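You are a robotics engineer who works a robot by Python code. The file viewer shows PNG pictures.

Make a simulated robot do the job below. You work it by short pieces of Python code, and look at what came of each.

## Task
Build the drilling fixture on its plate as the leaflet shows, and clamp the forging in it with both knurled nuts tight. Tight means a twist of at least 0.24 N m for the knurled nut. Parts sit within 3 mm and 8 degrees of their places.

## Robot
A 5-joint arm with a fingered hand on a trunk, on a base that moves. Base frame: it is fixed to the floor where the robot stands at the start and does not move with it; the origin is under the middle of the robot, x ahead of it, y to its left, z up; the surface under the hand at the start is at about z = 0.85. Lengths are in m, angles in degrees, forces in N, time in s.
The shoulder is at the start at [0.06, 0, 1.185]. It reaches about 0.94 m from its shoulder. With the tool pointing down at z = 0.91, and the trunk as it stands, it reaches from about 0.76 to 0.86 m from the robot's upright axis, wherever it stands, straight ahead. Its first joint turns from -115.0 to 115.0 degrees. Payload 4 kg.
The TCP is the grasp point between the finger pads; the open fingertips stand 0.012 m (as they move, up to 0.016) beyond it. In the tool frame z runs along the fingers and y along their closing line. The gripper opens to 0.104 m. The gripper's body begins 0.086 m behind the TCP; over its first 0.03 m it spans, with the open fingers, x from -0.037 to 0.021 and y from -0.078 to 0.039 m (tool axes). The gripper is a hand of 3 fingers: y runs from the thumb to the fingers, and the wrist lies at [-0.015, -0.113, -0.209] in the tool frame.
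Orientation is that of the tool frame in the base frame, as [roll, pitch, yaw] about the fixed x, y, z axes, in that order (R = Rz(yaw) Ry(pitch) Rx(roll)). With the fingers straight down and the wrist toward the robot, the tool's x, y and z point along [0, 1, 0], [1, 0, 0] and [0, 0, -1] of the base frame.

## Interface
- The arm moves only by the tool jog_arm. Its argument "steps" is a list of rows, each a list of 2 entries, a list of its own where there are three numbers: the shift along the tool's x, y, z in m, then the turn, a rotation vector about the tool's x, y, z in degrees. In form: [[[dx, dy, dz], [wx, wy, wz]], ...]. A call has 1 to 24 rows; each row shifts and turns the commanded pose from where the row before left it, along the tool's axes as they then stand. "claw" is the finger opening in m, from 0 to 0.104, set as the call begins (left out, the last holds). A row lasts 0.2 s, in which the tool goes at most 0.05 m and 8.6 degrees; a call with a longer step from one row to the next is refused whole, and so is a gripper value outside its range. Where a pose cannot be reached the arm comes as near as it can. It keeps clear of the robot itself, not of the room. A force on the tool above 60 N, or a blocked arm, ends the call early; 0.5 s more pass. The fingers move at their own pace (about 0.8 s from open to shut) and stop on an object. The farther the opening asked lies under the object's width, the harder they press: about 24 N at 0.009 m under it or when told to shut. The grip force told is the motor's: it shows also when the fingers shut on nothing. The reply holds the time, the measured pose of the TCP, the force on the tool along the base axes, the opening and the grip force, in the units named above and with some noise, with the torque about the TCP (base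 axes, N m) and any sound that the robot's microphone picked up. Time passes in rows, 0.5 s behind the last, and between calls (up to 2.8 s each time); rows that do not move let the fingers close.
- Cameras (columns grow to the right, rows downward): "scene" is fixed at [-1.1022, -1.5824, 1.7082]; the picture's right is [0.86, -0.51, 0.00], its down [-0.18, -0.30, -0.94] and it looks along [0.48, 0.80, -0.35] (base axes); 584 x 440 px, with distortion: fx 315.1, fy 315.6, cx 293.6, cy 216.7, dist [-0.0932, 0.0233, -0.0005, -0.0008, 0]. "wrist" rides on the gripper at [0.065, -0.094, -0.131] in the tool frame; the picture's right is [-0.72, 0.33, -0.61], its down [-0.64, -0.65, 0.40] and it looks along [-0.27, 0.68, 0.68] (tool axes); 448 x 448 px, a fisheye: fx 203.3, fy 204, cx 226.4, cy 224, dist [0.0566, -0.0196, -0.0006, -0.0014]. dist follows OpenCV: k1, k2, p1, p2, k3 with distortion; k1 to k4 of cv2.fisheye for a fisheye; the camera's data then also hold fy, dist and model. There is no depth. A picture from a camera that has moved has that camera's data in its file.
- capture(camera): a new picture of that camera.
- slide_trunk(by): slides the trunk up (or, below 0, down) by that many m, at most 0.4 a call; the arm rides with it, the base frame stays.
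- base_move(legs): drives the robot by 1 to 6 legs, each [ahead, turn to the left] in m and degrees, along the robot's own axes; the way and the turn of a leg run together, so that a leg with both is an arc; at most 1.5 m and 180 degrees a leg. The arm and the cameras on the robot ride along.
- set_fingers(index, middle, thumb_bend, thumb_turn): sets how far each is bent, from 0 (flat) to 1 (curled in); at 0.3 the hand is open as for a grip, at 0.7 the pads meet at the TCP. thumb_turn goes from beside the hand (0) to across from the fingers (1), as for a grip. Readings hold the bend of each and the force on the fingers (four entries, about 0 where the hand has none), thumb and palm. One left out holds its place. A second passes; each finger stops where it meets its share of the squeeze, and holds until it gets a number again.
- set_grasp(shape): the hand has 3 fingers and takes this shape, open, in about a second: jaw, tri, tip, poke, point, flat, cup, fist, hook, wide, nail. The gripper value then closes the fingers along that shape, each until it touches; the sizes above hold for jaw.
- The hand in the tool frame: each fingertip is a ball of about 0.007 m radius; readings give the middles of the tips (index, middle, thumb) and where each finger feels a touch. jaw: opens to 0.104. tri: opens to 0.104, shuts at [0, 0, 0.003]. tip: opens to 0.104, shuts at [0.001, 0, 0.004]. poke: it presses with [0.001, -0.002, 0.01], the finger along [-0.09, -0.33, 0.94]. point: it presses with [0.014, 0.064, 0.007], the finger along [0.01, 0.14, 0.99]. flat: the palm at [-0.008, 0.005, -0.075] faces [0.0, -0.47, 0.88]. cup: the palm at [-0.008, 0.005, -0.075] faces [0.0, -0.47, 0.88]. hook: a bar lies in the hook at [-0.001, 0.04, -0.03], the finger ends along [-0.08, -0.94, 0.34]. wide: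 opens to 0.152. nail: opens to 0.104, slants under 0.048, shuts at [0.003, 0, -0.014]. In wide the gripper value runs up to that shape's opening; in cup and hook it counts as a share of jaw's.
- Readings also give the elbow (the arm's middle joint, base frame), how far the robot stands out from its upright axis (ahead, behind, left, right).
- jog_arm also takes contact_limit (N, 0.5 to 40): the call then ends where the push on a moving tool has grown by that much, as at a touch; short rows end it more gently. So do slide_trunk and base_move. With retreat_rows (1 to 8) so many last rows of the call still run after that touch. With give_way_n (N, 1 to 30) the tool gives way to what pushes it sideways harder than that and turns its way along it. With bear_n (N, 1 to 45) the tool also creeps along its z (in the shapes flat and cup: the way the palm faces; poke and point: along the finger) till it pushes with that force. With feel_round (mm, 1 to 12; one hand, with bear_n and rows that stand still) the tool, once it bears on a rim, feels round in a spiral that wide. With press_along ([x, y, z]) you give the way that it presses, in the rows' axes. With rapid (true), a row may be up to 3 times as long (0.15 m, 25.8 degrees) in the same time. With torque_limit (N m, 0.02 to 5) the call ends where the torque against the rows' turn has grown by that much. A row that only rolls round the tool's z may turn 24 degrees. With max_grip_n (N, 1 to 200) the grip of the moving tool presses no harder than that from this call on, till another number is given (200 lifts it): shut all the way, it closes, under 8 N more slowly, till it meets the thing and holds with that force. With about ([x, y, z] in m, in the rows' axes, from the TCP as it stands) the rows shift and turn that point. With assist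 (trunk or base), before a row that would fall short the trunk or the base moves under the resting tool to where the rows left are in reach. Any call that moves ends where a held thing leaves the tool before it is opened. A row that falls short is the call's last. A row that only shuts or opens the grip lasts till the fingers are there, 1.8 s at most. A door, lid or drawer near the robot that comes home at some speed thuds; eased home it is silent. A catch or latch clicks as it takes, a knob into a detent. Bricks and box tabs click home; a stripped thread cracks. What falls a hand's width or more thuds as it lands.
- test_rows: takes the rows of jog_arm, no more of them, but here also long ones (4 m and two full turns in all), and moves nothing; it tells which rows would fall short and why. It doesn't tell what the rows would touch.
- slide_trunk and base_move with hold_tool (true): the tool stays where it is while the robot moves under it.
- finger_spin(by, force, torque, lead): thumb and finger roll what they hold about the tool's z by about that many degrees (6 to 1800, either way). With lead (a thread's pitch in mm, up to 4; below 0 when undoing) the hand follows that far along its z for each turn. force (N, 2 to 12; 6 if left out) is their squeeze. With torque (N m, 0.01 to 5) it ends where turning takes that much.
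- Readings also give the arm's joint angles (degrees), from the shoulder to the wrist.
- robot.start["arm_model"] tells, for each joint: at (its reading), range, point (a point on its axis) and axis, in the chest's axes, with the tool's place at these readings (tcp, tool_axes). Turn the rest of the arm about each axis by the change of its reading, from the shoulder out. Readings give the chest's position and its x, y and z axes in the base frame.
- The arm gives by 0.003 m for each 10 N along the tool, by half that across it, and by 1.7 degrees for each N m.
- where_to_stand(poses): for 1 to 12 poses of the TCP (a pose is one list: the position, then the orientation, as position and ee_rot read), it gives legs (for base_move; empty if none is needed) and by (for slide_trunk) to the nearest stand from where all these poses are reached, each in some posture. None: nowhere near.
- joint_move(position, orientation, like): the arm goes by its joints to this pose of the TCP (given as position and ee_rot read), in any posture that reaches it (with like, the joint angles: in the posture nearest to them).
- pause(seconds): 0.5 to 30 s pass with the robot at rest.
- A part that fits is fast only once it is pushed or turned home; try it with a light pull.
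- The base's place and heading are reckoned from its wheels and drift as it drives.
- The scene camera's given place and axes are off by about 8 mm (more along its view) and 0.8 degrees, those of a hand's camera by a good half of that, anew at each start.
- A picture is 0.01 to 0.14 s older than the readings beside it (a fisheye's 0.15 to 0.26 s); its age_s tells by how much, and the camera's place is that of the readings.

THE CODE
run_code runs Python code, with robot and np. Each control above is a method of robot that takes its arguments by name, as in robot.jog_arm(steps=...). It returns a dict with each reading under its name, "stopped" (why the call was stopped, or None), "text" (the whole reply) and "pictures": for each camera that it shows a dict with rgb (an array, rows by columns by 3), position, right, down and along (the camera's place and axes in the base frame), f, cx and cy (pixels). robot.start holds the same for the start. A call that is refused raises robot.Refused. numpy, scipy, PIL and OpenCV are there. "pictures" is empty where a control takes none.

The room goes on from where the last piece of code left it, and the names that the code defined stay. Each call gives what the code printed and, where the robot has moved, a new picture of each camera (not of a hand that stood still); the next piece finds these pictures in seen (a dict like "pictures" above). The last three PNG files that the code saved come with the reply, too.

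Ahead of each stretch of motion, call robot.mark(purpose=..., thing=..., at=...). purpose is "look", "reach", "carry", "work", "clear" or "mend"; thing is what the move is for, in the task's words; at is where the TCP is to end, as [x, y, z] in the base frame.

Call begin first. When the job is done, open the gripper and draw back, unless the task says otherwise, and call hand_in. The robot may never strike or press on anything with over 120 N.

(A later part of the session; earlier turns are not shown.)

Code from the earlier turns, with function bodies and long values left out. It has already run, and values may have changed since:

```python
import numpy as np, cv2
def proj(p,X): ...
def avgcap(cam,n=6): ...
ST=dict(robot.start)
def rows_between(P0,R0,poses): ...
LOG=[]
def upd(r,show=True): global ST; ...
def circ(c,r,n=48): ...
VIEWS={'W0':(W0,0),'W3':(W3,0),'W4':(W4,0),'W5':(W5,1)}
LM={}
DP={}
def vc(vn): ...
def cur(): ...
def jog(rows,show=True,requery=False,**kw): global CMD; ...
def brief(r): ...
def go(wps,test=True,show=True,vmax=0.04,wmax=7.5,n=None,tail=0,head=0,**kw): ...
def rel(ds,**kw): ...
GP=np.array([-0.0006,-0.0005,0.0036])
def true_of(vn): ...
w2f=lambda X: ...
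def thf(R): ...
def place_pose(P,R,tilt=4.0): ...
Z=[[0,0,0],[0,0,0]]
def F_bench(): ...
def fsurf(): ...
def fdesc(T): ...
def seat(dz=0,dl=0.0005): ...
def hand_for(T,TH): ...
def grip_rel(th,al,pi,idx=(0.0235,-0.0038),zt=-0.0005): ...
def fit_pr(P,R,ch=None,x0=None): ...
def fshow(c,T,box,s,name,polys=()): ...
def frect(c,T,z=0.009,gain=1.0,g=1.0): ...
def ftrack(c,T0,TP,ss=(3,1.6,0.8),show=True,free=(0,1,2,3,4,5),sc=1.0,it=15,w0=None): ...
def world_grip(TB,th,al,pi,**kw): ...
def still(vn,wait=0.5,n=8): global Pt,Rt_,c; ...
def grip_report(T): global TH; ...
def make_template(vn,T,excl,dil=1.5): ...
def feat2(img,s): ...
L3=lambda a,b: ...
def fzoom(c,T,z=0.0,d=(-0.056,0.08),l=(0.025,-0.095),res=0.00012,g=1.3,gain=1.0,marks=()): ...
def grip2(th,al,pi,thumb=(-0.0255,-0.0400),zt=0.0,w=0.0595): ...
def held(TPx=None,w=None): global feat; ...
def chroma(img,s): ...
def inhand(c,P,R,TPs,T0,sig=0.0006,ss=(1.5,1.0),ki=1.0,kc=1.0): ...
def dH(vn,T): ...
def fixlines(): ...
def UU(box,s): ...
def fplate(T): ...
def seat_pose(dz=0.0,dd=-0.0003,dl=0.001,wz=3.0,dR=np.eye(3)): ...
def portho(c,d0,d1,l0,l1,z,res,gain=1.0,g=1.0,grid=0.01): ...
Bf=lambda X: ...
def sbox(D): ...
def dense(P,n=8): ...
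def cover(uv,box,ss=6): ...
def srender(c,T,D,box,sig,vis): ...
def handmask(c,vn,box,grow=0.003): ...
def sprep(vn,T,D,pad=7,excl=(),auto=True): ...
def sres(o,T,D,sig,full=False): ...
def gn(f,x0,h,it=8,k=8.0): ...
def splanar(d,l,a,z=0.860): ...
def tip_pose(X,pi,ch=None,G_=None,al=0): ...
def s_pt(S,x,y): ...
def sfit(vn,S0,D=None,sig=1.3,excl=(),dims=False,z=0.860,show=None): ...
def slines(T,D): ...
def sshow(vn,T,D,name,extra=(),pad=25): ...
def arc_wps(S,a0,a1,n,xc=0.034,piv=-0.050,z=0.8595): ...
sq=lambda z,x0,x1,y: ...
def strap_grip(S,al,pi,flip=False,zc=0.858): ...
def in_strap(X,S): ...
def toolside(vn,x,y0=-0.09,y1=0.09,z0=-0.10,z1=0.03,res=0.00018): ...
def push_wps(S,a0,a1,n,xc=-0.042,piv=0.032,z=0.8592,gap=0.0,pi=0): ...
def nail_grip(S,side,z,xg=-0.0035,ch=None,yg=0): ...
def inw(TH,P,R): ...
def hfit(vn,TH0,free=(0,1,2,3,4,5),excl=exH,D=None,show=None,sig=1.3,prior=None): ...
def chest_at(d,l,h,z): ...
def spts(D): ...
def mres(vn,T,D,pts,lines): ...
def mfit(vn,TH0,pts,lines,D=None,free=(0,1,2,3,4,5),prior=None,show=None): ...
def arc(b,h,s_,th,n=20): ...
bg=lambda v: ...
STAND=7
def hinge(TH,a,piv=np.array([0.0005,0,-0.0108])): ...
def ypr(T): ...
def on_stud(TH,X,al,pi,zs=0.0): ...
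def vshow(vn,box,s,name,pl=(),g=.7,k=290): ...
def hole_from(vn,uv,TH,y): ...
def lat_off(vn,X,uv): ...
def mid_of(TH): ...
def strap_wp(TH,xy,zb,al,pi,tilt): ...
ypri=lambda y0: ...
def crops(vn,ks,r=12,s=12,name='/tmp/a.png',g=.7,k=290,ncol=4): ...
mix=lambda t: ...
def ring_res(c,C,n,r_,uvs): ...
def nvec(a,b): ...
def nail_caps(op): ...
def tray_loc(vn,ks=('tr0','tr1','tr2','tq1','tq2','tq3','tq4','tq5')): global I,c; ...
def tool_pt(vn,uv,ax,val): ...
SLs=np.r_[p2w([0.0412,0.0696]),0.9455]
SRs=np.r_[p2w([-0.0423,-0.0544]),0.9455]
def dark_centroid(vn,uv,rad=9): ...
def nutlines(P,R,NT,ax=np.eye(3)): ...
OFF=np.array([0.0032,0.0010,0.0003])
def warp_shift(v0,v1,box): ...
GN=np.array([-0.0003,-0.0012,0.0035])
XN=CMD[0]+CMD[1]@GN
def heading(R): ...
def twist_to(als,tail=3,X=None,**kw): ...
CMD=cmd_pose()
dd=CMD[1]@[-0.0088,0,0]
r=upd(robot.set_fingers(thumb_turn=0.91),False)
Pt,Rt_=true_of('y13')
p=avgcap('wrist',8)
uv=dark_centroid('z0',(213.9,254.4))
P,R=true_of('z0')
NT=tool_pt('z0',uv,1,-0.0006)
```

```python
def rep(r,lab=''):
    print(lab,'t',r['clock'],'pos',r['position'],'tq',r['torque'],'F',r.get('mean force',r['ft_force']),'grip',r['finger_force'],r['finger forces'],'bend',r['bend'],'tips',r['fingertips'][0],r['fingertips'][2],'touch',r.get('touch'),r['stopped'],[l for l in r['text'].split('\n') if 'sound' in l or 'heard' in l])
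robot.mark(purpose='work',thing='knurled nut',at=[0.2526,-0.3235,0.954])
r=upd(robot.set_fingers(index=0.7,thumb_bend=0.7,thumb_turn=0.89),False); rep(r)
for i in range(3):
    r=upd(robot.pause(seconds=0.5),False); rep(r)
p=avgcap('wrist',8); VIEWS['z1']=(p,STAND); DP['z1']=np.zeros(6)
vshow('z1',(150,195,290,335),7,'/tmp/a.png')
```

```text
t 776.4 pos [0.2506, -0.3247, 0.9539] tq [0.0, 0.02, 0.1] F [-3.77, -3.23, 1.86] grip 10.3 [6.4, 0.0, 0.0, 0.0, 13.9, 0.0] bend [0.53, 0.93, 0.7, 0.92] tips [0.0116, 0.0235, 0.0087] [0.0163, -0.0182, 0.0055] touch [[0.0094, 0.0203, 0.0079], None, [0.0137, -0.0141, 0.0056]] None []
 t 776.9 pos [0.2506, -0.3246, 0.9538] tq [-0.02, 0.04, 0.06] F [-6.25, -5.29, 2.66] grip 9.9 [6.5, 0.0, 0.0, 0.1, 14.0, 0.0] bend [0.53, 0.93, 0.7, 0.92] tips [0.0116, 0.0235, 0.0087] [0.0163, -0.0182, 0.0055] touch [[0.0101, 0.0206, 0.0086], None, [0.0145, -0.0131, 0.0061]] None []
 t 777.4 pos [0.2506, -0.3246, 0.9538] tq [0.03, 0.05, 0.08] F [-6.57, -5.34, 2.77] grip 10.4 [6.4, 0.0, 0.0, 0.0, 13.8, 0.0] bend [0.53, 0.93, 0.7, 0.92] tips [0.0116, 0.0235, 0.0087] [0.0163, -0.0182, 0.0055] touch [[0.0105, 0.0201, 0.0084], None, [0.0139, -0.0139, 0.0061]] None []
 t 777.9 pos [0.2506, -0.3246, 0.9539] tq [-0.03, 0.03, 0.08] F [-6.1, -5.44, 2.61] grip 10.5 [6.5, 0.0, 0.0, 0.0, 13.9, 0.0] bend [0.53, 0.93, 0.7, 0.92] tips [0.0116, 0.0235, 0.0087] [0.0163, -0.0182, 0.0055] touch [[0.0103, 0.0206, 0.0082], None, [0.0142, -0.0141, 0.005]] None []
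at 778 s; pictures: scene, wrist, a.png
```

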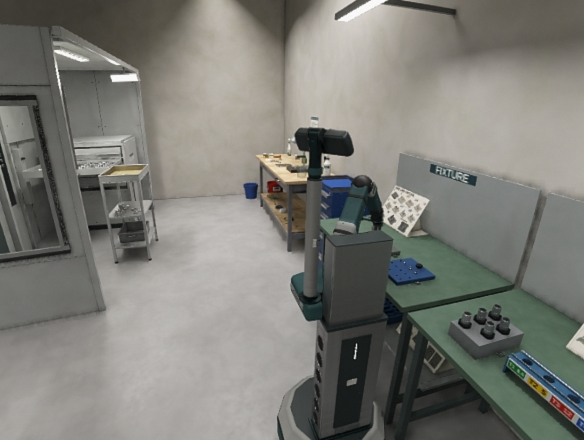

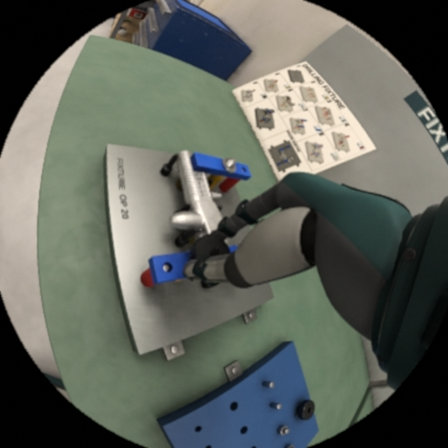

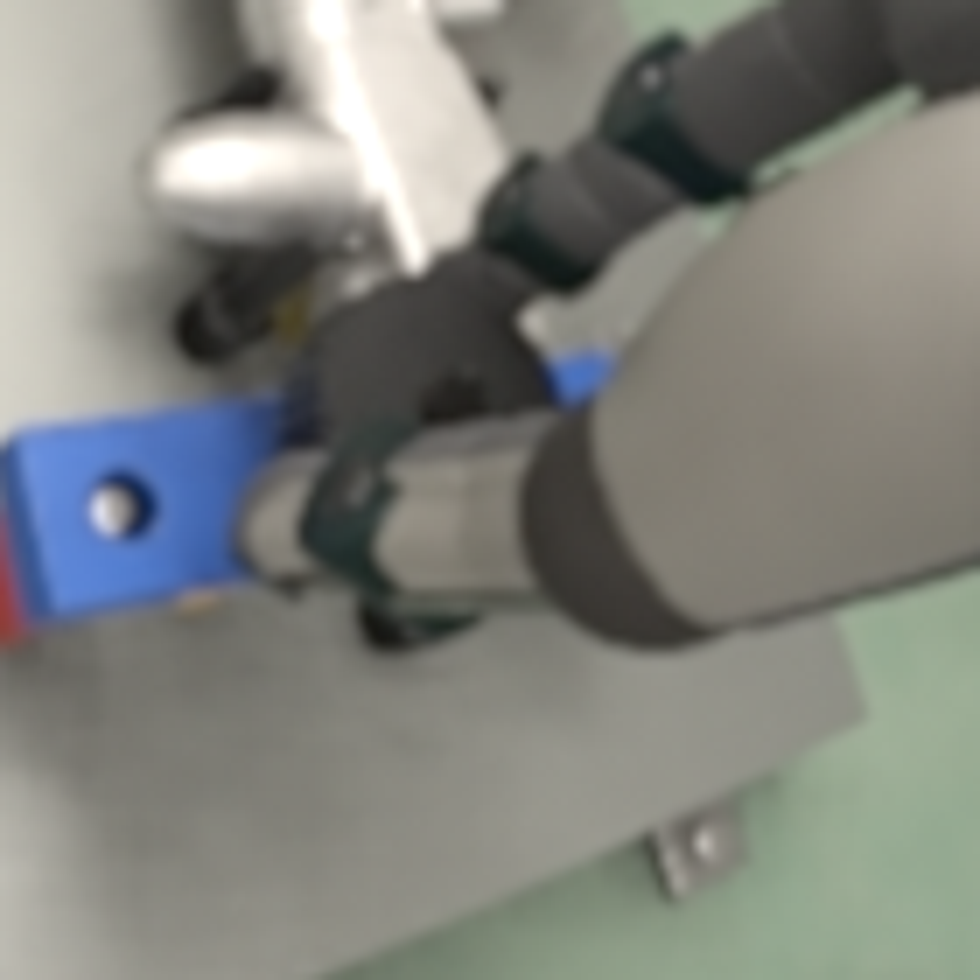

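```python
for l in LOG:
    if 746<l['clock']<755: rep(l); print('   ee',l['ee_rot'],'joints',l['joint angles'])
print([k for k in VIEWS if k.startswith('y')])
```

```text
t 746.1 pos [0.2487, -0.3153, 0.9539] tq [-0.02, 0.03, 0.04] F [0.63, 0.31, -0.02] grip 9.3 [8.3, 0.0, 0.0, 0.1, 7.8, 0.0] bend [0.59, 1.0, 0.58, 1.0] tips [-0.0002, 0.0208, 0.0042] [-0.0006, -0.0252, 0.0027] touch [[-0.0009, 0.0165, 0.0045], None, [0.0003, -0.0206, 0.003]] the wrist has no room to roll []
   ee [180.0, 0.0, 120.1] joints [46.2, 33.8, 0.0, 97.2, 0.0, 11.9, -0.1]
 t 747.7 pos [0.2481, -0.3152, 0.9548] tq [0.07, -0.07, 0.14] F [0.88, 1.28, 0.12] grip 20.1 [21.3, 0.0, 0.0, 0.0, 18.1, 0.0] bend [0.59, 1.0, 0.58, 1.0] tips [-0.0006, 0.0206, 0.0045] [-0.0016, -0.0234, 0.0023] touch [[-0.0009, 0.0172, 0.0038], None, [0.0, -0.0196, 0.0028]] None []
   ee [179.9, 0.1, 120.2] joints [46.2, 33.6, 0.0, 97.5, 0.0, 11.6, -0.2]
 t 749.3 pos [0.2492, -0.3185, 0.955] tq [-0.03, -0.03, 0.01] F [1.27, -2.33, 0.52] grip 19.8 [19.2, 0.0, 0.0, 0.0, 19.5, 0.0] bend [0.59, 1.0, 0.58, 1.0] tips [0.0016, 0.0197, 0.0039] [-0.0017, -0.0238, 0.0029] touch [[0.0016, 0.0159, 0.0045], None, [-0.0014, -0.0196, 0.003]] None []
   ee [180.0, -7.4, 109.5] joints [47.1, 33.3, 0.0, 98.7, 0.0, 10.4, 12.2]
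 t 752.8 pos [0.2496, -0.3147, 0.9525] tq [0.02, -0.14, 0.15] F [1.7, 7.0, 1.0] grip 20.2 [19.7, 0.1, 0.0, 0.0, 16.6, 0.0] bend [0.61, 1.0, 0.59, 0.97] tips [0.0034, 0.0193, 0.0038] [0.0077, -0.0218, 0.0036] touch [[0.0018, 0.0153, 0.0039], None, [0.0072, -0.0173, 0.0022]] None []
   ee [179.7, -25.5, 88.9] joints [48.0, 31.9, 0.0, 106.5, 0.0, -2.6, 38.2]
 t 753.3 pos [0.2498, -0.3147, 0.9527] tq [0.0, -0.09, 0.1] F [1.69, 7.3, 0.35] grip 20.4 [18.8, 0.0, 0.0, 0.0, 16.6, 0.0] bend [0.61, 1.0, 0.59, 0.97] tips [0.0034, 0.0193, 0.0038] [0.0077, -0.0218, 0.0036] touch [[0.0027, 0.0144, 0.004], None, [0.0069, -0.0177, 0.0018]] None []
   ee [179.7, -25.5, 88.9] joints [48.0, 31.9, 0.0, 106.5, 0.0, -2.6, 38.3]
 t 753.8 pos [0.2498, -0.3146, 0.9529] tq [0.02, -0.05, 0.11] F [1.57, 8.84, 0.76] grip 19.4 [18.9, 0.1, 0.0, 0.0, 17.2, 0.1] bend [0.61, 1.0, 0.6, 0.98] tips [0.0034, 0.0193, 0.0038] [0.007, -0.0218, 0.0027] touch [[0.0016, 0.0152, 0.0033], None, [0.0064, -0.0174, 0.0028]] None []
   ee [179.6, -25.5, 88.8] joints [48.0, 31.9, 0.0, 106.4, 0.0, -2.5, 38.3]
 t 754.3 pos [0.2497, -0.3144, 0.9529] tq [0.01, -0.05, 0.05] F [1.1, 9.46, 0.82] grip 20.2 [18.9, 0.1, 0.1, 0.0, 18.4, 0.0] bend [0.61, 1.0, 0.59, 0.98] tips [0.0034, 0.0193, 0.0038] [0.007, -0.0218, 0.0027] touch [[0.002, 0.0152, 0.0043], None, [0.0043, -0.0174, 0.0021]] None []
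   ee [179.7, -25.5, 88.8] joints [48.0, 31.9, 0.0, 106.4, 0.0, -2.5, 38.4]
['y0', 'y1', 'y2', 'y3', 'y4', 'y5', 'y6', 'y7', 'y8', 'y9', 'y10', 'y11', 'y12', 'y13']
at 778 s; pictures: none, as the robot has not moved
```

```python
robot.mark(purpose='work',thing='knurled nut',at=[0.2488,-0.3162,0.9545])
P0,R0=CMD
P1=np.array([0.2488,-0.3162,0.9545])
poses=[tip_pose(P0+(P1-P0)*t,0,G_=np.zeros(3))[:2] for t in(0,0,0.5,1)]
r=jog(rows_between(P0,R0,poses)+[Z],claw=0.043,show=False); rep(r); print(r['shape'])
still('z2',wait=0)
uv=dark_centroid('z2',(221,262)); print(uv, tool_pt('z2',uv,1,-0.0006))
vshow('z2',(170,215,270,315),10,'/tmp/a.png',nutlines(Pt,Rt_,tool_pt('z2',uv,1,-0.0006)))
```

```text
t 779.2 pos [0.2486, -0.3168, 0.9532] tq [0.03, 0.0, -0.03] F [0.0, 0.0, -0.3] grip 0.0 [0.1, 0.1, 0.0, 0.0, 0.0, 0.1] bend [0.53, 0.93, 0.52, 1.0] tips [-0.0004, 0.0293, 0.0037] [0.0016, -0.0306, 0.0033] touch None None []
tip
z2 [ 0.2494 -0.3165  0.9525] cmd [ 0.2488 -0.3162  0.9545] F [-6.1, -5.44, 2.61] tq [0.03, 0.0, -0.03]
[220.7527 260.4795] [ 0.0006 -0.0006 -0.0027]
at 779 s; pictures: scene, wrist, a.png
```

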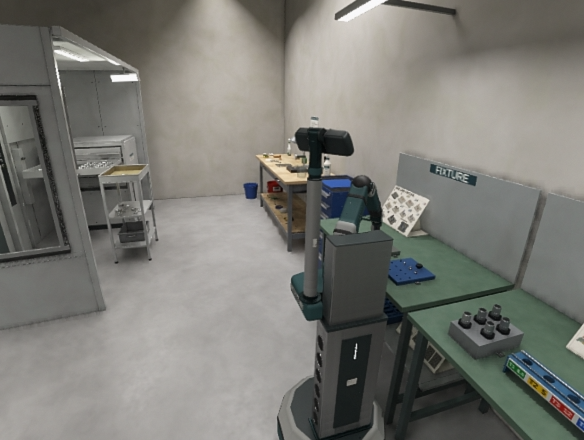

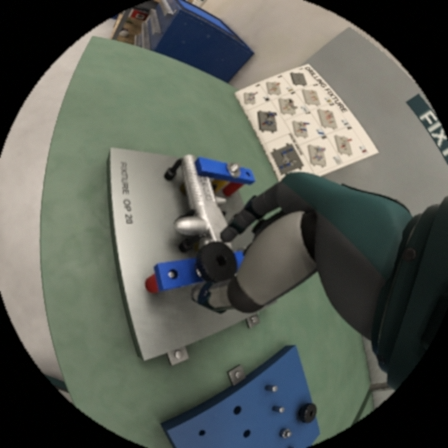

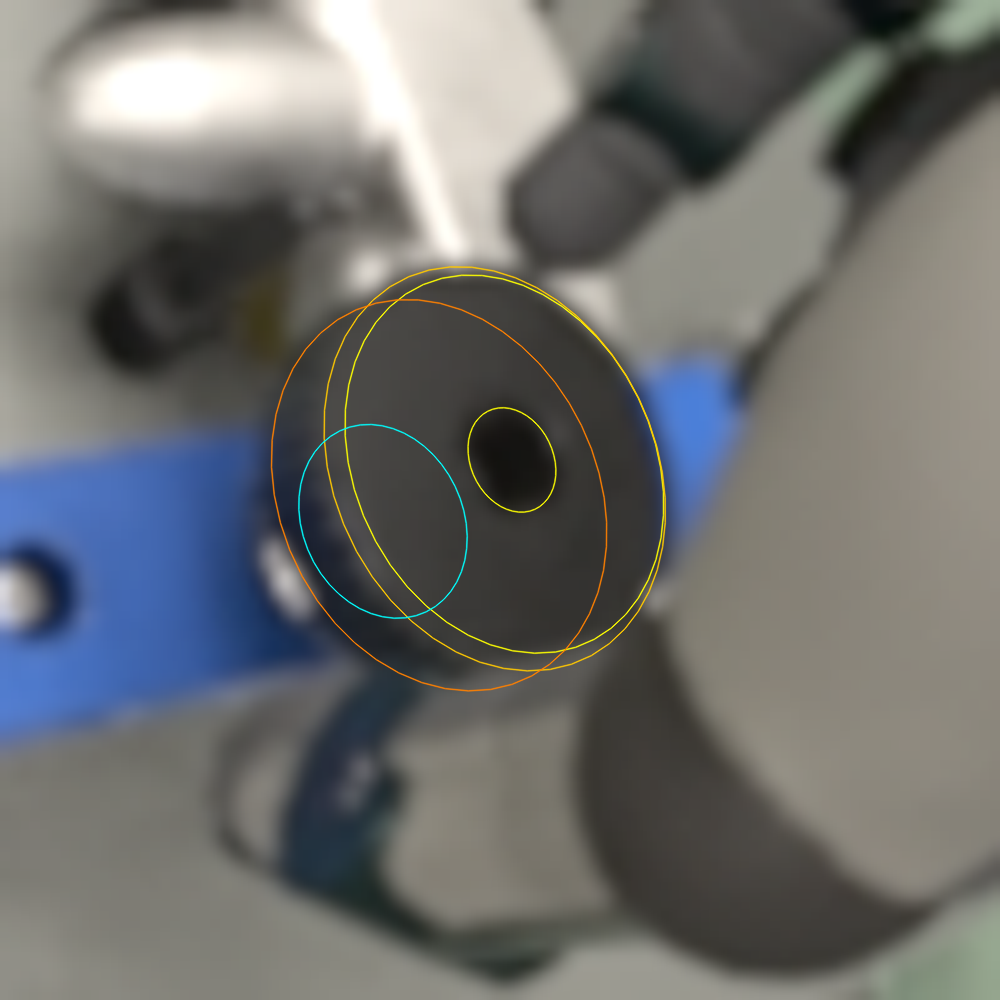

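```python
def tq(n=3,C=None):
    """mean torque about the nut's axis and mean force in tool axes, at rest"""
    T=[];F=[]
    for i in range(n):
        r=upd(robot.pause(seconds=0.5),False); T.append(r['torque']); F.append(r['mean force'])
    T=np.array(T);F=np.array(F); d=(NC if C is None else C)-np.array(r['position'])[:2]
    tz=T[:,2]-(d[0]*F[:,1]-d[1]*F[:,0])
    print('twist',tz.round(2),'mean',tz.mean().round(3),'Ftool',(F@CMD[1]).round(1).tolist()); rep(r); return tz.mean()
NC=np.array([0.2486,-0.3168])+(CMD[1]@[0.0006,-0.0006,0])[:2]
r=jog([Z]*4,claw=0.0,max_grip_n=24,show=False); rep(r)
r=upd(robot.set_fingers(thumb_turn=0.92),False); rep(r)
tq()
```

```text
t 781.0 pos [0.2486, -0.3173, 0.9531] tq [-0.01, -0.03, -0.06] F [-0.14, -0.06, -0.16] grip 23.8 [20.8, 0.1, 0.0, 0.0, 22.1, 0.0] bend [0.59, 0.99, 0.59, 1.0] tips [0.0019, 0.0206, 0.0038] [-0.0002, -0.0221, 0.0032] touch [[0.0008, 0.0175, 0.0042], None, [0.0, -0.0175, 0.0025]] None []
 t 781.9 pos [0.2486, -0.3178, 0.9548] tq [0.01, -0.01, 0.25] F [1.8, -4.84, 0.06] grip 21.1 [20.7, 0.0, 0.0, 0.0, 22.2, 0.1] bend [0.59, 1.0, 0.59, 0.98] tips [0.0019, 0.0206, 0.0038] [0.005, -0.0216, 0.0035] touch [[0.0015, 0.0183, 0.0038], None, [0.0041, -0.0178, 0.0034]] None []
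twist [0.23 0.23 0.25] mean 0.234 Ftool [[-8.6, -1.0, 0.1], [-9.5, -0.8, -0.5], [-10.0, -1.1, 0.4]]
 t 783.4 pos [0.2485, -0.3176, 0.9548] tq [-0.01, -0.03, 0.25] F [4.1, -9.19, -0.38] grip 21.5 [20.6, 0.1, 0.0, 0.0, 22.5, 0.0] bend [0.59, 1.0, 0.59, 0.98] tips [0.0019, 0.0206, 0.0038] [0.005, -0.0216, 0.0035] touch [[0.0014, 0.0181, 0.0043], None, [0.0044, -0.0181, 0.0031]] None []
at 783 s; pictures: scene, wrist
```

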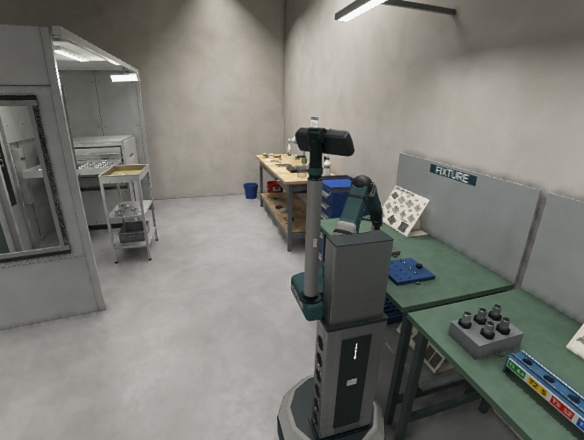

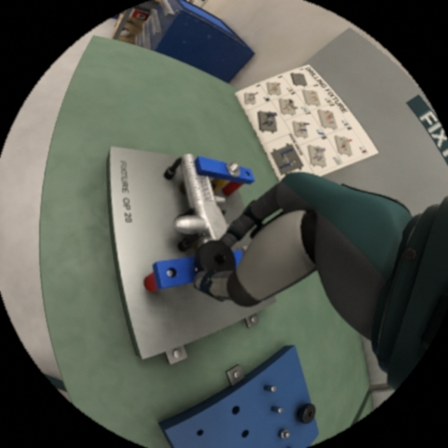

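```python
r=jog([[[-0.001,0,0],[0,0,0]]]*3+[Z]*2,show=False); rep(r); print(r['shape'])
t1=tq(2)
if t1<0.33:
    r=upd(robot.set_fingers(thumb_turn=0.90),False); rep(r); tq(3)
```

```text
t 784.5 pos [0.2486, -0.318, 0.9548] tq [0.0, -0.03, 0.25] F [3.17, -7.03, 0.08] grip 21.8 [20.9, 0.1, 0.0, 0.1, 22.3, 0.0] bend [0.59, 1.0, 0.59, 0.98] tips [0.0019, 0.0206, 0.0038] [0.005, -0.0216, 0.0035] touch [[0.0022, 0.0184, 0.005], None, [0.0061, -0.0176, 0.0033]] None []
fingers
twist [0.28 0.21] mean 0.244 Ftool [[-7.6, -0.5, -0.2], [-7.5, -0.7, 0.1]]
 t 785.5 pos [0.2486, -0.318, 0.9548] tq [0.01, -0.02, 0.21] F [3.17, -6.83, -0.13] grip 21.2 [20.9, 0.0, 0.0, 0.0, 22.2, 0.0] bend [0.59, 1.0, 0.59, 0.98] tips [0.0019, 0.0206, 0.0038] [0.005, -0.0216, 0.0035] touch [[0.0023, 0.0179, 0.0032], None, [0.0065, -0.0181, 0.0028]] None []
 t 786.8 pos [0.252, -0.3133, 0.9547] tq [-0.02, -0.02, -0.15] F [8.1, 5.87, -0.21] grip 15.4 [15.5, 0.0, 0.0, 0.0, 13.8, 0.0] bend [0.65, 1.0, 0.65, 0.9] tips [0.0053, 0.0154, 0.0028] [0.0207, 0.001, -0.0046] touch [[0.0044, 0.0104, 0.0035], None, [0.0173, -0.005, -0.0009]] None []
twist [-0.04 -0.04 -0.08] mean -0.057 Ftool [[11.5, 15.8, -0.4], [10.3, 15.3, 0.3], [10.1, 14.6, -0.2]]
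 t 788.3 pos [0.2531, -0.3128, 0.9547] tq [-0.01, -0.01, -0.14] F [7.54, 16.06, 0.26] grip 15.1 [15.9, 0.0, 0.1, 0.0, 13.4, 0.0] bend [0.65, 1.0, 0.66, 0.9] tips [0.0053, 0.0154, 0.0028] [0.0209, 0.0009, -0.005] touch [[0.0053, 0.0109, 0.0028], None, [0.0174, -0.0049, -0.0015]] None []
at 788 s; pictures: scene, wrist
```

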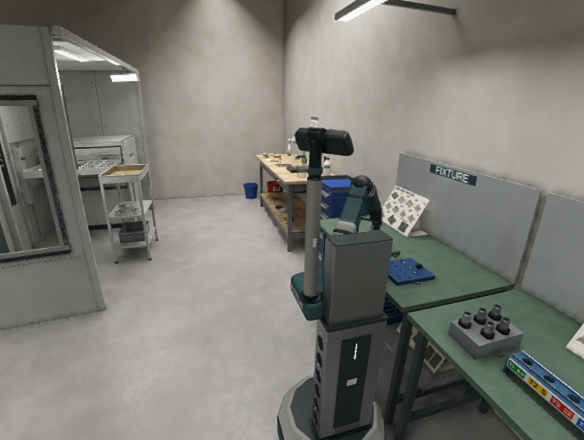

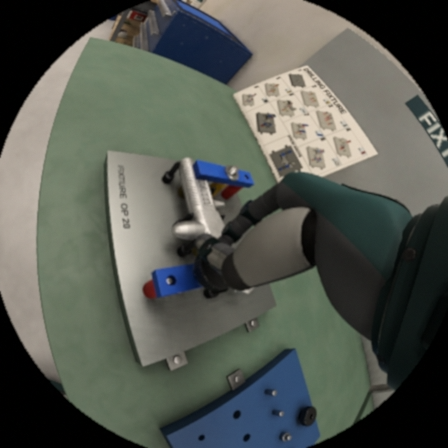

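```python
robot.mark(purpose='mend',thing='knurled nut',at=[0.2488,-0.3162,0.9545])
r=upd(robot.set_fingers(thumb_bend=0.5,thumb_turn=0.88),False); rep(r)
P0,R0=CMD
P1=np.array([0.2488,-0.3162,0.9545])
poses=[tip_pose(P0+(P1-P0)*t,0,G_=np.zeros(3))[:2] for t in(0,0.5,1)]
r=jog(rows_between(P0,R0,poses)+[Z]*2,claw=0.043,show=False); rep(r); print(r['shape'])
still('z3',wait=0)
uv=dark_centroid('z3',(221,262)); print(uv, tool_pt('z3',uv,1,-0.0006))
vshow('z3',(170,215,270,315),10,'/tmp/a.png',nutlines(Pt,Rt_,tool_pt('z3',uv,1,-0.0006)))
vshow('z3',(130,130,290,320),5,'/tmp/b.png')
```

```text
t 789.2 pos [0.2506, -0.317, 0.9548] tq [0.01, -0.05, 0.01] F [4.31, 7.4, 0.36] grip 2.2 [4.1, 0.1, 0.0, 0.0, 0.1, 0.0] bend [0.59, 1.0, 0.52, 0.85] tips [0.0067, 0.0195, 0.0048] [0.0238, -0.0222, -0.0021] touch [[0.005, 0.0148, 0.0035], None, None] None []
 t 790.4 pos [0.2494, -0.3148, 0.9559] tq [0.01, -0.01, 0.02] F [0.11, -0.16, 0.35] grip 0.1 [0.0, 0.0, 0.0, 0.0, 0.0, 0.1] bend [0.53, 0.93, 0.53, 1.0] tips [0.0003, 0.0291, 0.0041] [0.002, -0.029, 0.0031] touch None None []
tip
z3 [ 0.2492 -0.316   0.955 ] cmd [ 0.2488 -0.3162  0.9545] F [0.11, -0.16, 0.35] tq [0.01, -0.01, 0.02]
[220.0664 262.1506] [-0.0006 -0.0006 -0.0002]
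at 790 s; pictures: scene, wrist, a.png, b.png
```

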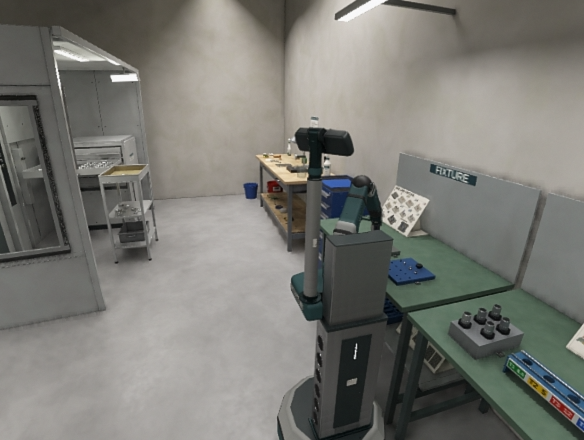

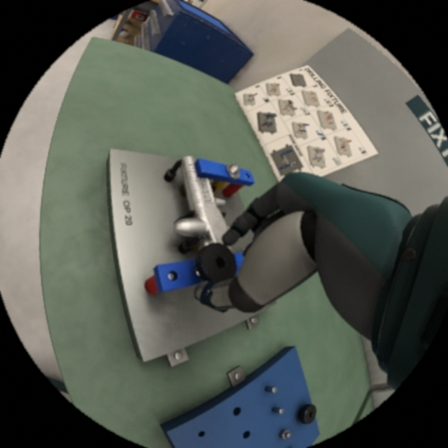

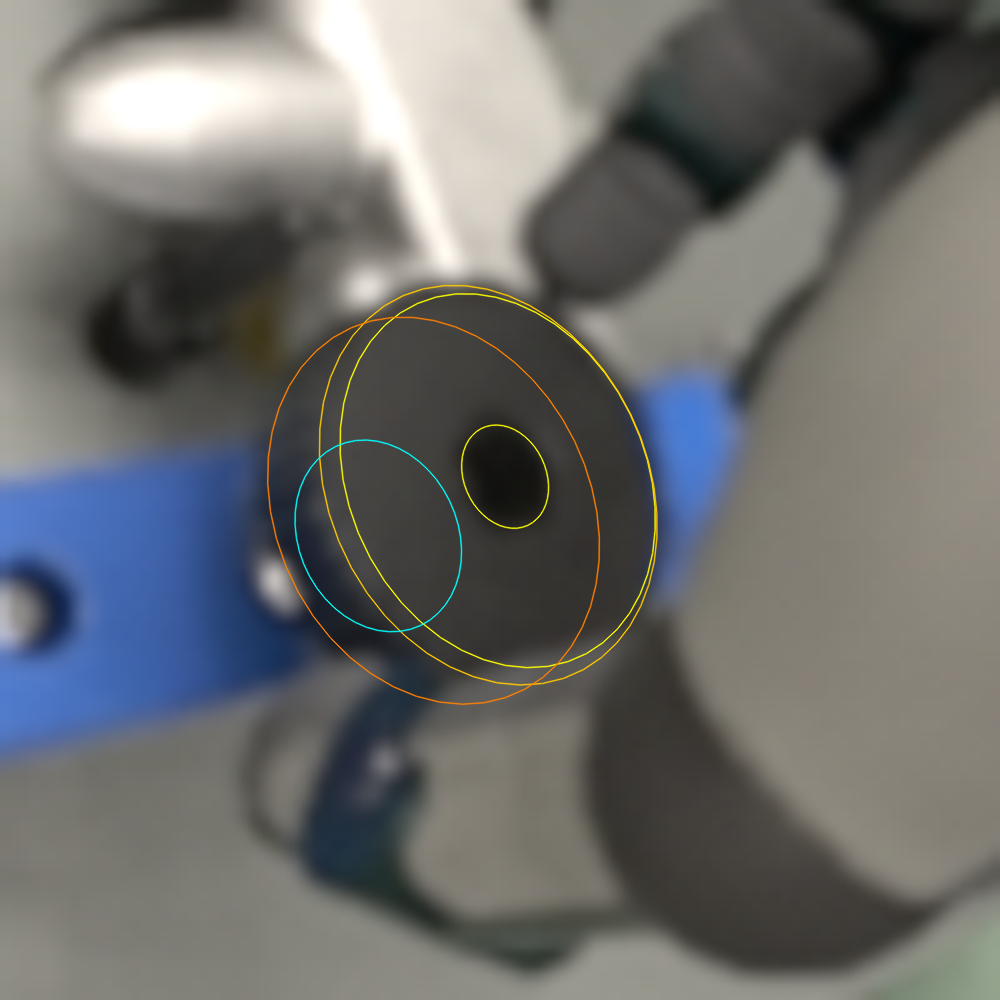

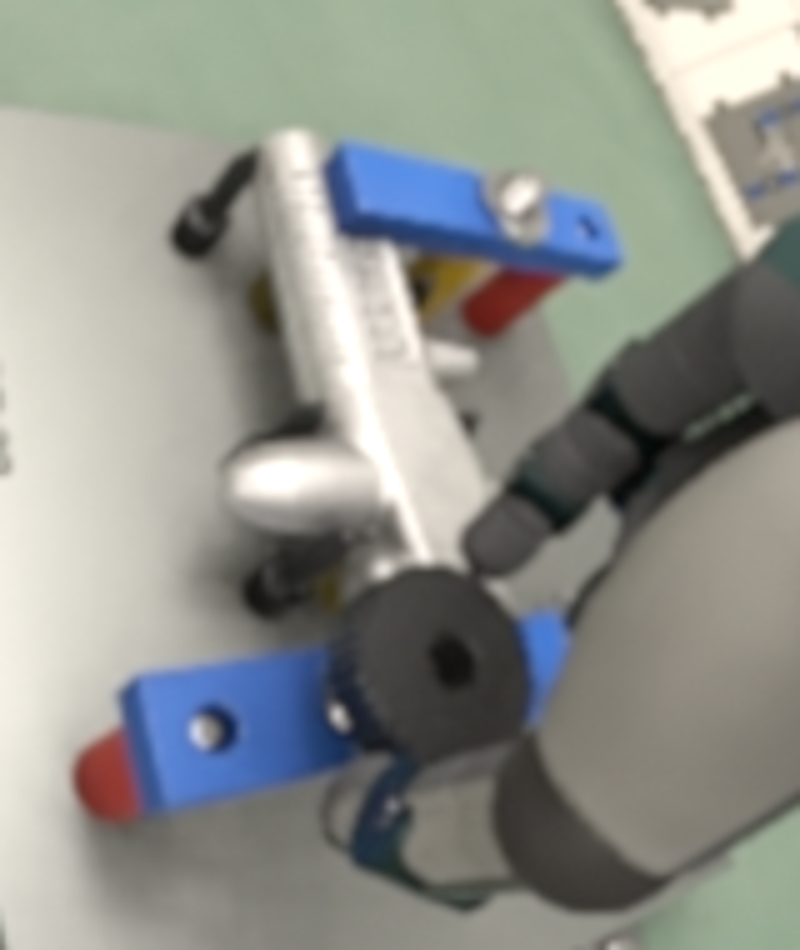

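```python
robot.mark(purpose='work',thing='knurled nut',at=[0.2522,-0.3223,0.9538])
NC=np.array([0.2490,-0.3160])
r=jog([[[0,0,0.0008],[0,0,0]]]+[Z]*3,claw=0.0,max_grip_n=24,show=False); rep(r)
r=jog([[[-0.0018,0,0],[0,0,0]]]*4+[Z]*2,show=False); rep(r)
t1=tq(2)
```

```text
t 792.4 pos [0.2491, -0.3151, 0.9532] tq [0.04, -0.01, 0.04] F [0.21, 0.53, -0.15] grip 23.5 [21.6, 0.0, 0.0, 0.0, 21.7, 0.0] bend [0.6, 1.0, 0.58, 1.0] tips [-0.0004, 0.02, 0.004] [0.0002, -0.0242, 0.0021] touch [[0.0005, 0.0161, 0.0039], None, [0.0003, -0.019, 0.0016]] None []
 t 793.7 pos [0.25, -0.3173, 0.9535] tq [0.07, 0.0, 0.14] F [-4.31, 9.63, 0.12] grip 24.0 [23.8, 0.0, 0.0, 0.0, 21.3, 0.1] bend [0.6, 1.0, 0.56, 1.0] tips [0.001, 0.0197, 0.0042] [0.0021, -0.0241, 0.0035] touch [[0.0008, 0.0167, 0.0037], None, [0.0023, -0.0194, 0.0041]] None []
twist [0.16 0.15] mean 0.15 Ftool [[11.4, 1.2, 0.1], [11.8, 1.3, -0.2]]
 t 794.7 pos [0.2501, -0.3174, 0.9535] tq [0.05, 0.05, 0.14] F [-4.76, 10.92, 0.2] grip 24.0 [23.9, 0.0, 0.0, 0.0, 21.2, 0.0] bend [0.6, 1.0, 0.56, 1.0] tips [0.001, 0.0197, 0.0042] [0.0021, -0.0241, 0.0035] touch [[0.0004, 0.016, 0.0037], None, [0.0017, -0.0191, 0.0032]] None []
at 795 s; pictures: scene, wrist
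```

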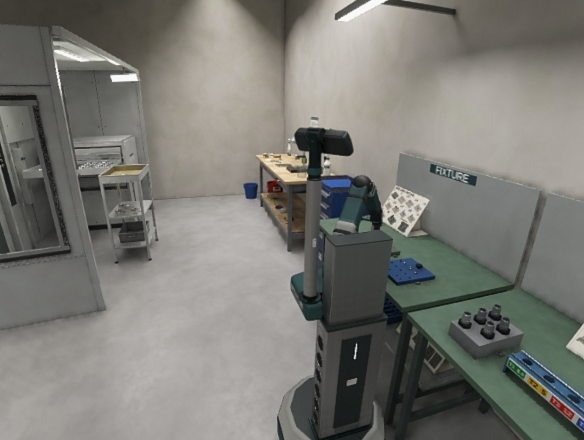

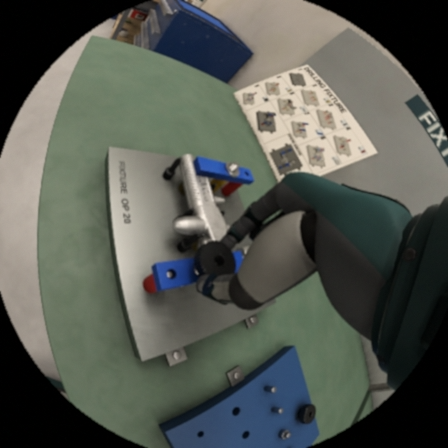

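```python
r=upd(robot.set_fingers(thumb_turn=0.945),False); rep(r); t1=tq(4)
```

```text
t 795.8 pos [0.2541, -0.323, 0.9541] tq [-0.01, -0.03, 0.15] F [1.14, -0.46, -0.01] grip 21.3 [21.2, 0.1, 0.0, 0.0, 20.8, 0.0] bend [0.61, 1.0, 0.57, 0.95] tips [0.0011, 0.0182, 0.0036] [0.0113, -0.023, 0.002] touch [[0.0022, 0.0152, 0.0052], None, [0.0106, -0.0191, 0.0023]] None []
twist [0.16 0.14 0.16 0.16] mean 0.153 Ftool [[-11.6, -0.2, -0.2], [-10.7, -0.2, 0.3], [-10.3, -0.2, 0.4], [-10.4, -0.2, -0.0]]
 t 797.9 pos [0.2542, -0.3231, 0.9541] tq [-0.03, -0.09, 0.17] F [4.99, -9.12, 0.03] grip 20.6 [20.7, 0.0, 0.0, 0.0, 20.6, 0.0] bend [0.61, 1.0, 0.57, 0.95] tips [0.0011, 0.0182, 0.0036] [0.0113, -0.023, 0.002] touch [[0.0029, 0.0149, 0.0035], None, [0.011, -0.0192, 0.0019]] None []
at 798 s; pictures: scene, wrist
```

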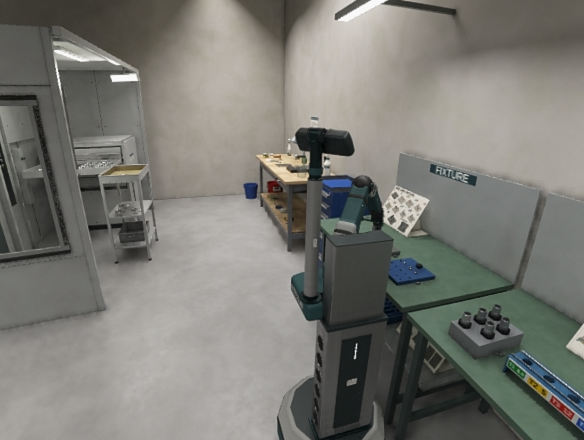

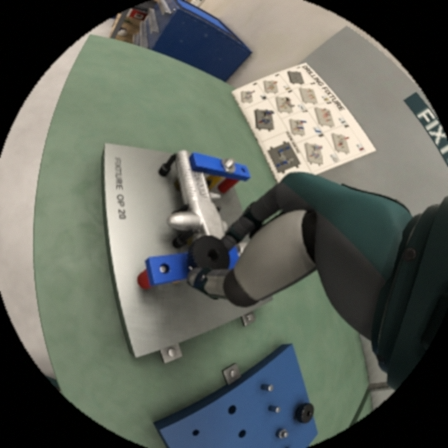

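```python
r=jog([[[-0.001,0,0],[0,0,0]]]*3+[Z]*2,show=False); rep(r)
t1=tq(3)
p=avgcap('wrist',8); VIEWS['z4']=(p,STAND); DP['z4']=np.zeros(6)
uv=dark_centroid('z4',(213,254),6); print(uv,tool_pt('z4',uv,2,-0.002))
vshow('z4',(170,215,270,315),10,'/tmp/a.png')
```

```text
t 798.9 pos [0.2545, -0.3244, 0.9533] tq [-0.03, -0.05, 0.19] F [3.68, -5.36, -0.03] grip 20.1 [20.0, 0.0, 0.0, 0.0, 20.2, 0.0] bend [0.61, 1.0, 0.57, 0.95] tips [0.0011, 0.0182, 0.0036] [0.0113, -0.0231, 0.0025] touch [[0.0039, 0.0146, 0.004], None, [0.0119, -0.018, 0.0018]] None []
twist [0.16 0.18 0.17] mean 0.171 Ftool [[-6.5, 0.5, 0.1], [-5.9, 0.6, -0.1], [-5.9, 0.2, 0.4]]
 t 800.4 pos [0.2545, -0.3245, 0.9533] tq [-0.06, -0.05, 0.17] F [3.11, -5.04, -0.42] grip 19.7 [19.7, 0.0, 0.0, 0.0, 20.1, 0.0] bend [0.61, 1.0, 0.57, 0.95] tips [0.0011, 0.0182, 0.0036] [0.0113, -0.0231, 0.0025] touch [[0.0051, 0.015, 0.0047], None, [0.0119, -0.0185, 0.0016]] None []
[212.1905 253.9441] [ 0.0097 -0.0004 -0.002 ]
at 800 s; pictures: scene, wrist, a.png
```

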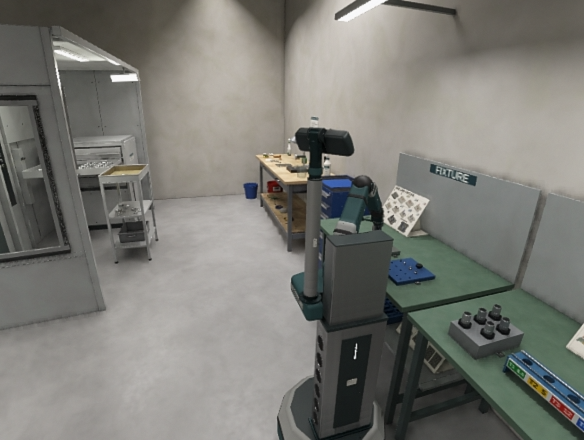

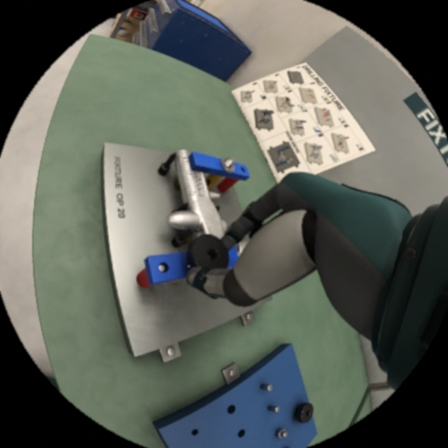

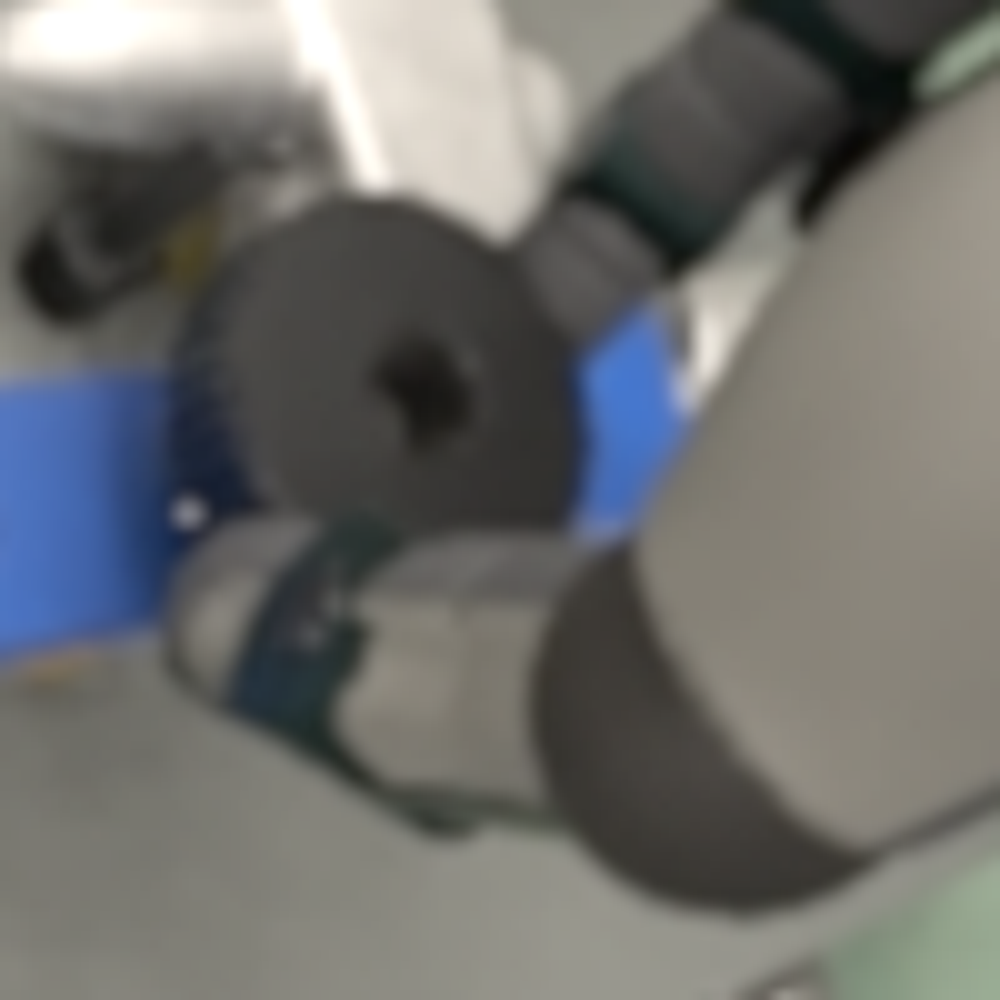

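```python
r=jog([[[-0.001,0,0],[0,0,0]]]*2+[Z]*1,show=False); rep(r)
r=upd(robot.set_fingers(thumb_turn=0.92),False); rep(r); t1=tq(4)
```

```text
t 801.1 pos [0.2545, -0.3265, 0.9529] tq [-0.01, -0.1, 0.18] F [3.4, -3.5, -0.4] grip 19.5 [19.5, 0.0, 0.0, 0.1, 19.7, 0.0] bend [0.61, 1.0, 0.58, 0.94] tips [0.0011, 0.0182, 0.0036] [0.0113, -0.0231, 0.0025] touch [[0.0046, 0.0151, 0.0037], None, [0.0127, -0.017, 0.0024]] None []
 t 802.0 pos [0.2551, -0.3279, 0.9533] tq [-0.05, -0.09, 0.34] F [4.15, -6.02, 0.29] grip 18.9 [18.5, 0.0, 0.1, 0.0, 20.2, 0.0] bend [0.61, 1.0, 0.58, 0.92] tips [0.0011, 0.0182, 0.0036] [0.0152, -0.0239, 0.0025] touch [[0.0042, 0.0148, 0.0039], None, [0.016, -0.018, 0.0023]] None []
twist [0.36 0.37 0.33 0.35] mean 0.352 Ftool [[-10.3, 0.1, -0.1], [-11.0, 0.2, -0.2], [-10.9, -0.1, 0.1], [-11.0, -0.2, -0.2]]
 t 804.0 pos [0.255, -0.3278, 0.9533] tq [-0.03, -0.06, 0.35] F [5.29, -9.65, 0.25] grip 20.1 [19.0, 0.1, 0.0, 0.1, 20.3, 0.1] bend [0.61, 1.0, 0.58, 0.92] tips [0.0011, 0.0182, 0.0036] [0.0152, -0.0239, 0.0025] touch [[0.0042, 0.0149, 0.0042], None, [0.0157, -0.0181, 0.002]] None []
at 804 s; pictures: scene, wrist
```

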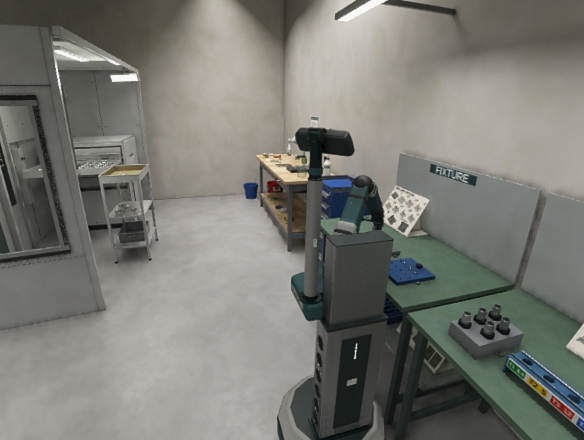

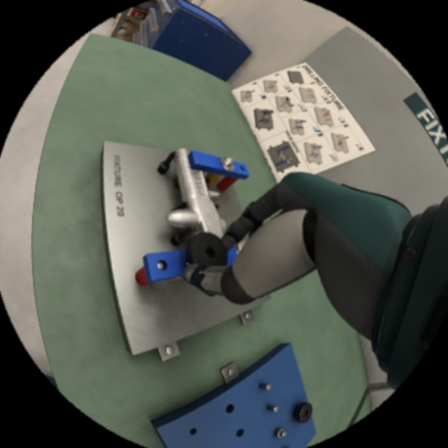

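```python
print(LM['n1'],LM.get('n0'),OFF,CMD[0])
Pg,Rg,pr,q,ok=tip_pose([LM['n1'][0],LM['n1'][1],0.8858],0,G_=np.array([0,-0.0008,0.0034])); print(Pg,pr,q,ok,heading(Rg))
print(cur()[2:],[k for k in LM if k[0]=='t' or k[0]=='w' or k[0]=='n'])
```

```text
[ 0.3165 -0.6181  0.8911] [ 0.3315 -0.5395  0.8911] [0.0032 0.001  0.0003] [ 0.2549 -0.3268  0.9537]
[ 0.3173 -0.6181  0.8892] (np.float64(142.99456544705862), np.float64(-0.0012058328884377776)) [ 75.3216  37.7097   0.     103.5749   0.       1.7099  -0.0012] True 0.946045455662478
(np.float64(143.01236648556667), np.float64(-0.12870248227685022)) ['n0', 'n1', 'tBL', 'tBR', 'tTL', 'tTR', 'w0', 'w1', 'tr1', 'tr2', 'tr0', 'tq0', 'tq1', 'tq2', 'tq3', 'tq4', 'tq5', 'th0']
at 804 s; pictures: none, as the robot has not moved
```

```python
robot.mark(purpose='clear',thing='knurled nut',at=[0.258,-0.345,0.975])
r=upd(robot.set_fingers(thumb_bend=0.5),False); rep(r)
OFF=np.array([0.0033,0,-0.0005])
hov=Pg+[0,0,0.03]
robot.mark(purpose='reach',thing='knurled nut',at=hov.tolist())
a=CMD[0]+OFF
r=go([np.r_[a+[0.002,-0.008,0.012],143,0],np.r_[0.285,-0.45,0.972,143,0],np.r_[hov+[-0.004,0.02,0.015],143,0],np.r_[hov,pr]],claw=0.046,head=1,tail=1,show=False); rep(r)
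still('z5')
tray_loc('z5')
c=vc('z5')
pl=[(circ(LM['n1'],0.0163),(255,255,0)),(circ(LM['n1']-[0,0,0.0095],0.01775),(255,128,0)),(circ(LM['n1'],0.0045),(255,255,0))]
uv=proj(c,LM['n1'][None])[0]; print(uv)
vshow('z5',(int(uv[0])-50,int(uv[1])-50,int(uv[0])+50,int(uv[1])+50),10,'/tmp/a.png',pl)
```

```text
t 805.3 pos [0.2543, -0.3259, 0.9538] tq [-0.02, 0.04, 0.03] F [2.64, -1.88, 0.24] grip 0.9 [1.2, 0.0, 0.0, 0.0, 0.0, 0.0] bend [0.6, 1.0, 0.51, 0.92] tips [0.0023, 0.0194, 0.0034] [0.0138, -0.0324, 0.0012] touch [[0.0037, 0.0136, 0.0035], None, None] None []
 t 808.7 pos [0.314, -0.6173, 0.9191] tq [0.03, 0.06, -0.06] F [-0.5, -1.1, 0.0] grip 0.1 [0.0, 0.0, 0.0, 0.0, 0.0, 0.0] bend [0.51, 0.93, 0.53, 1.0] tips [-0.0009, 0.0297, 0.0041] [0.0008, -0.0307, 0.0032] touch None None []
z5 [ 0.3142 -0.6169  0.9197] cmd [ 0.314  -0.6181  0.9197] F [0.18, 0.01, 0.31] tq [-0.02, 0.0, -0.02]
[0.22 0.34 0.14] [ 0.04 -0.02  0.09] [ 3.5 -0.4 -0.6] true [ 0.3178 -0.6173  0.9192] OFF [ 3.7  0.8 -0.5]
[0.22 0.34 0.14] [ 0.04 -0.02  0.09] [ 3.5 -0.4 -0.6] true [ 0.3178 -0.6173  0.9192] OFF [ 3.7  0.8 -0.5]
[202.4414 270.8049]
at 809 s; pictures: scene, wrist, a.png
```

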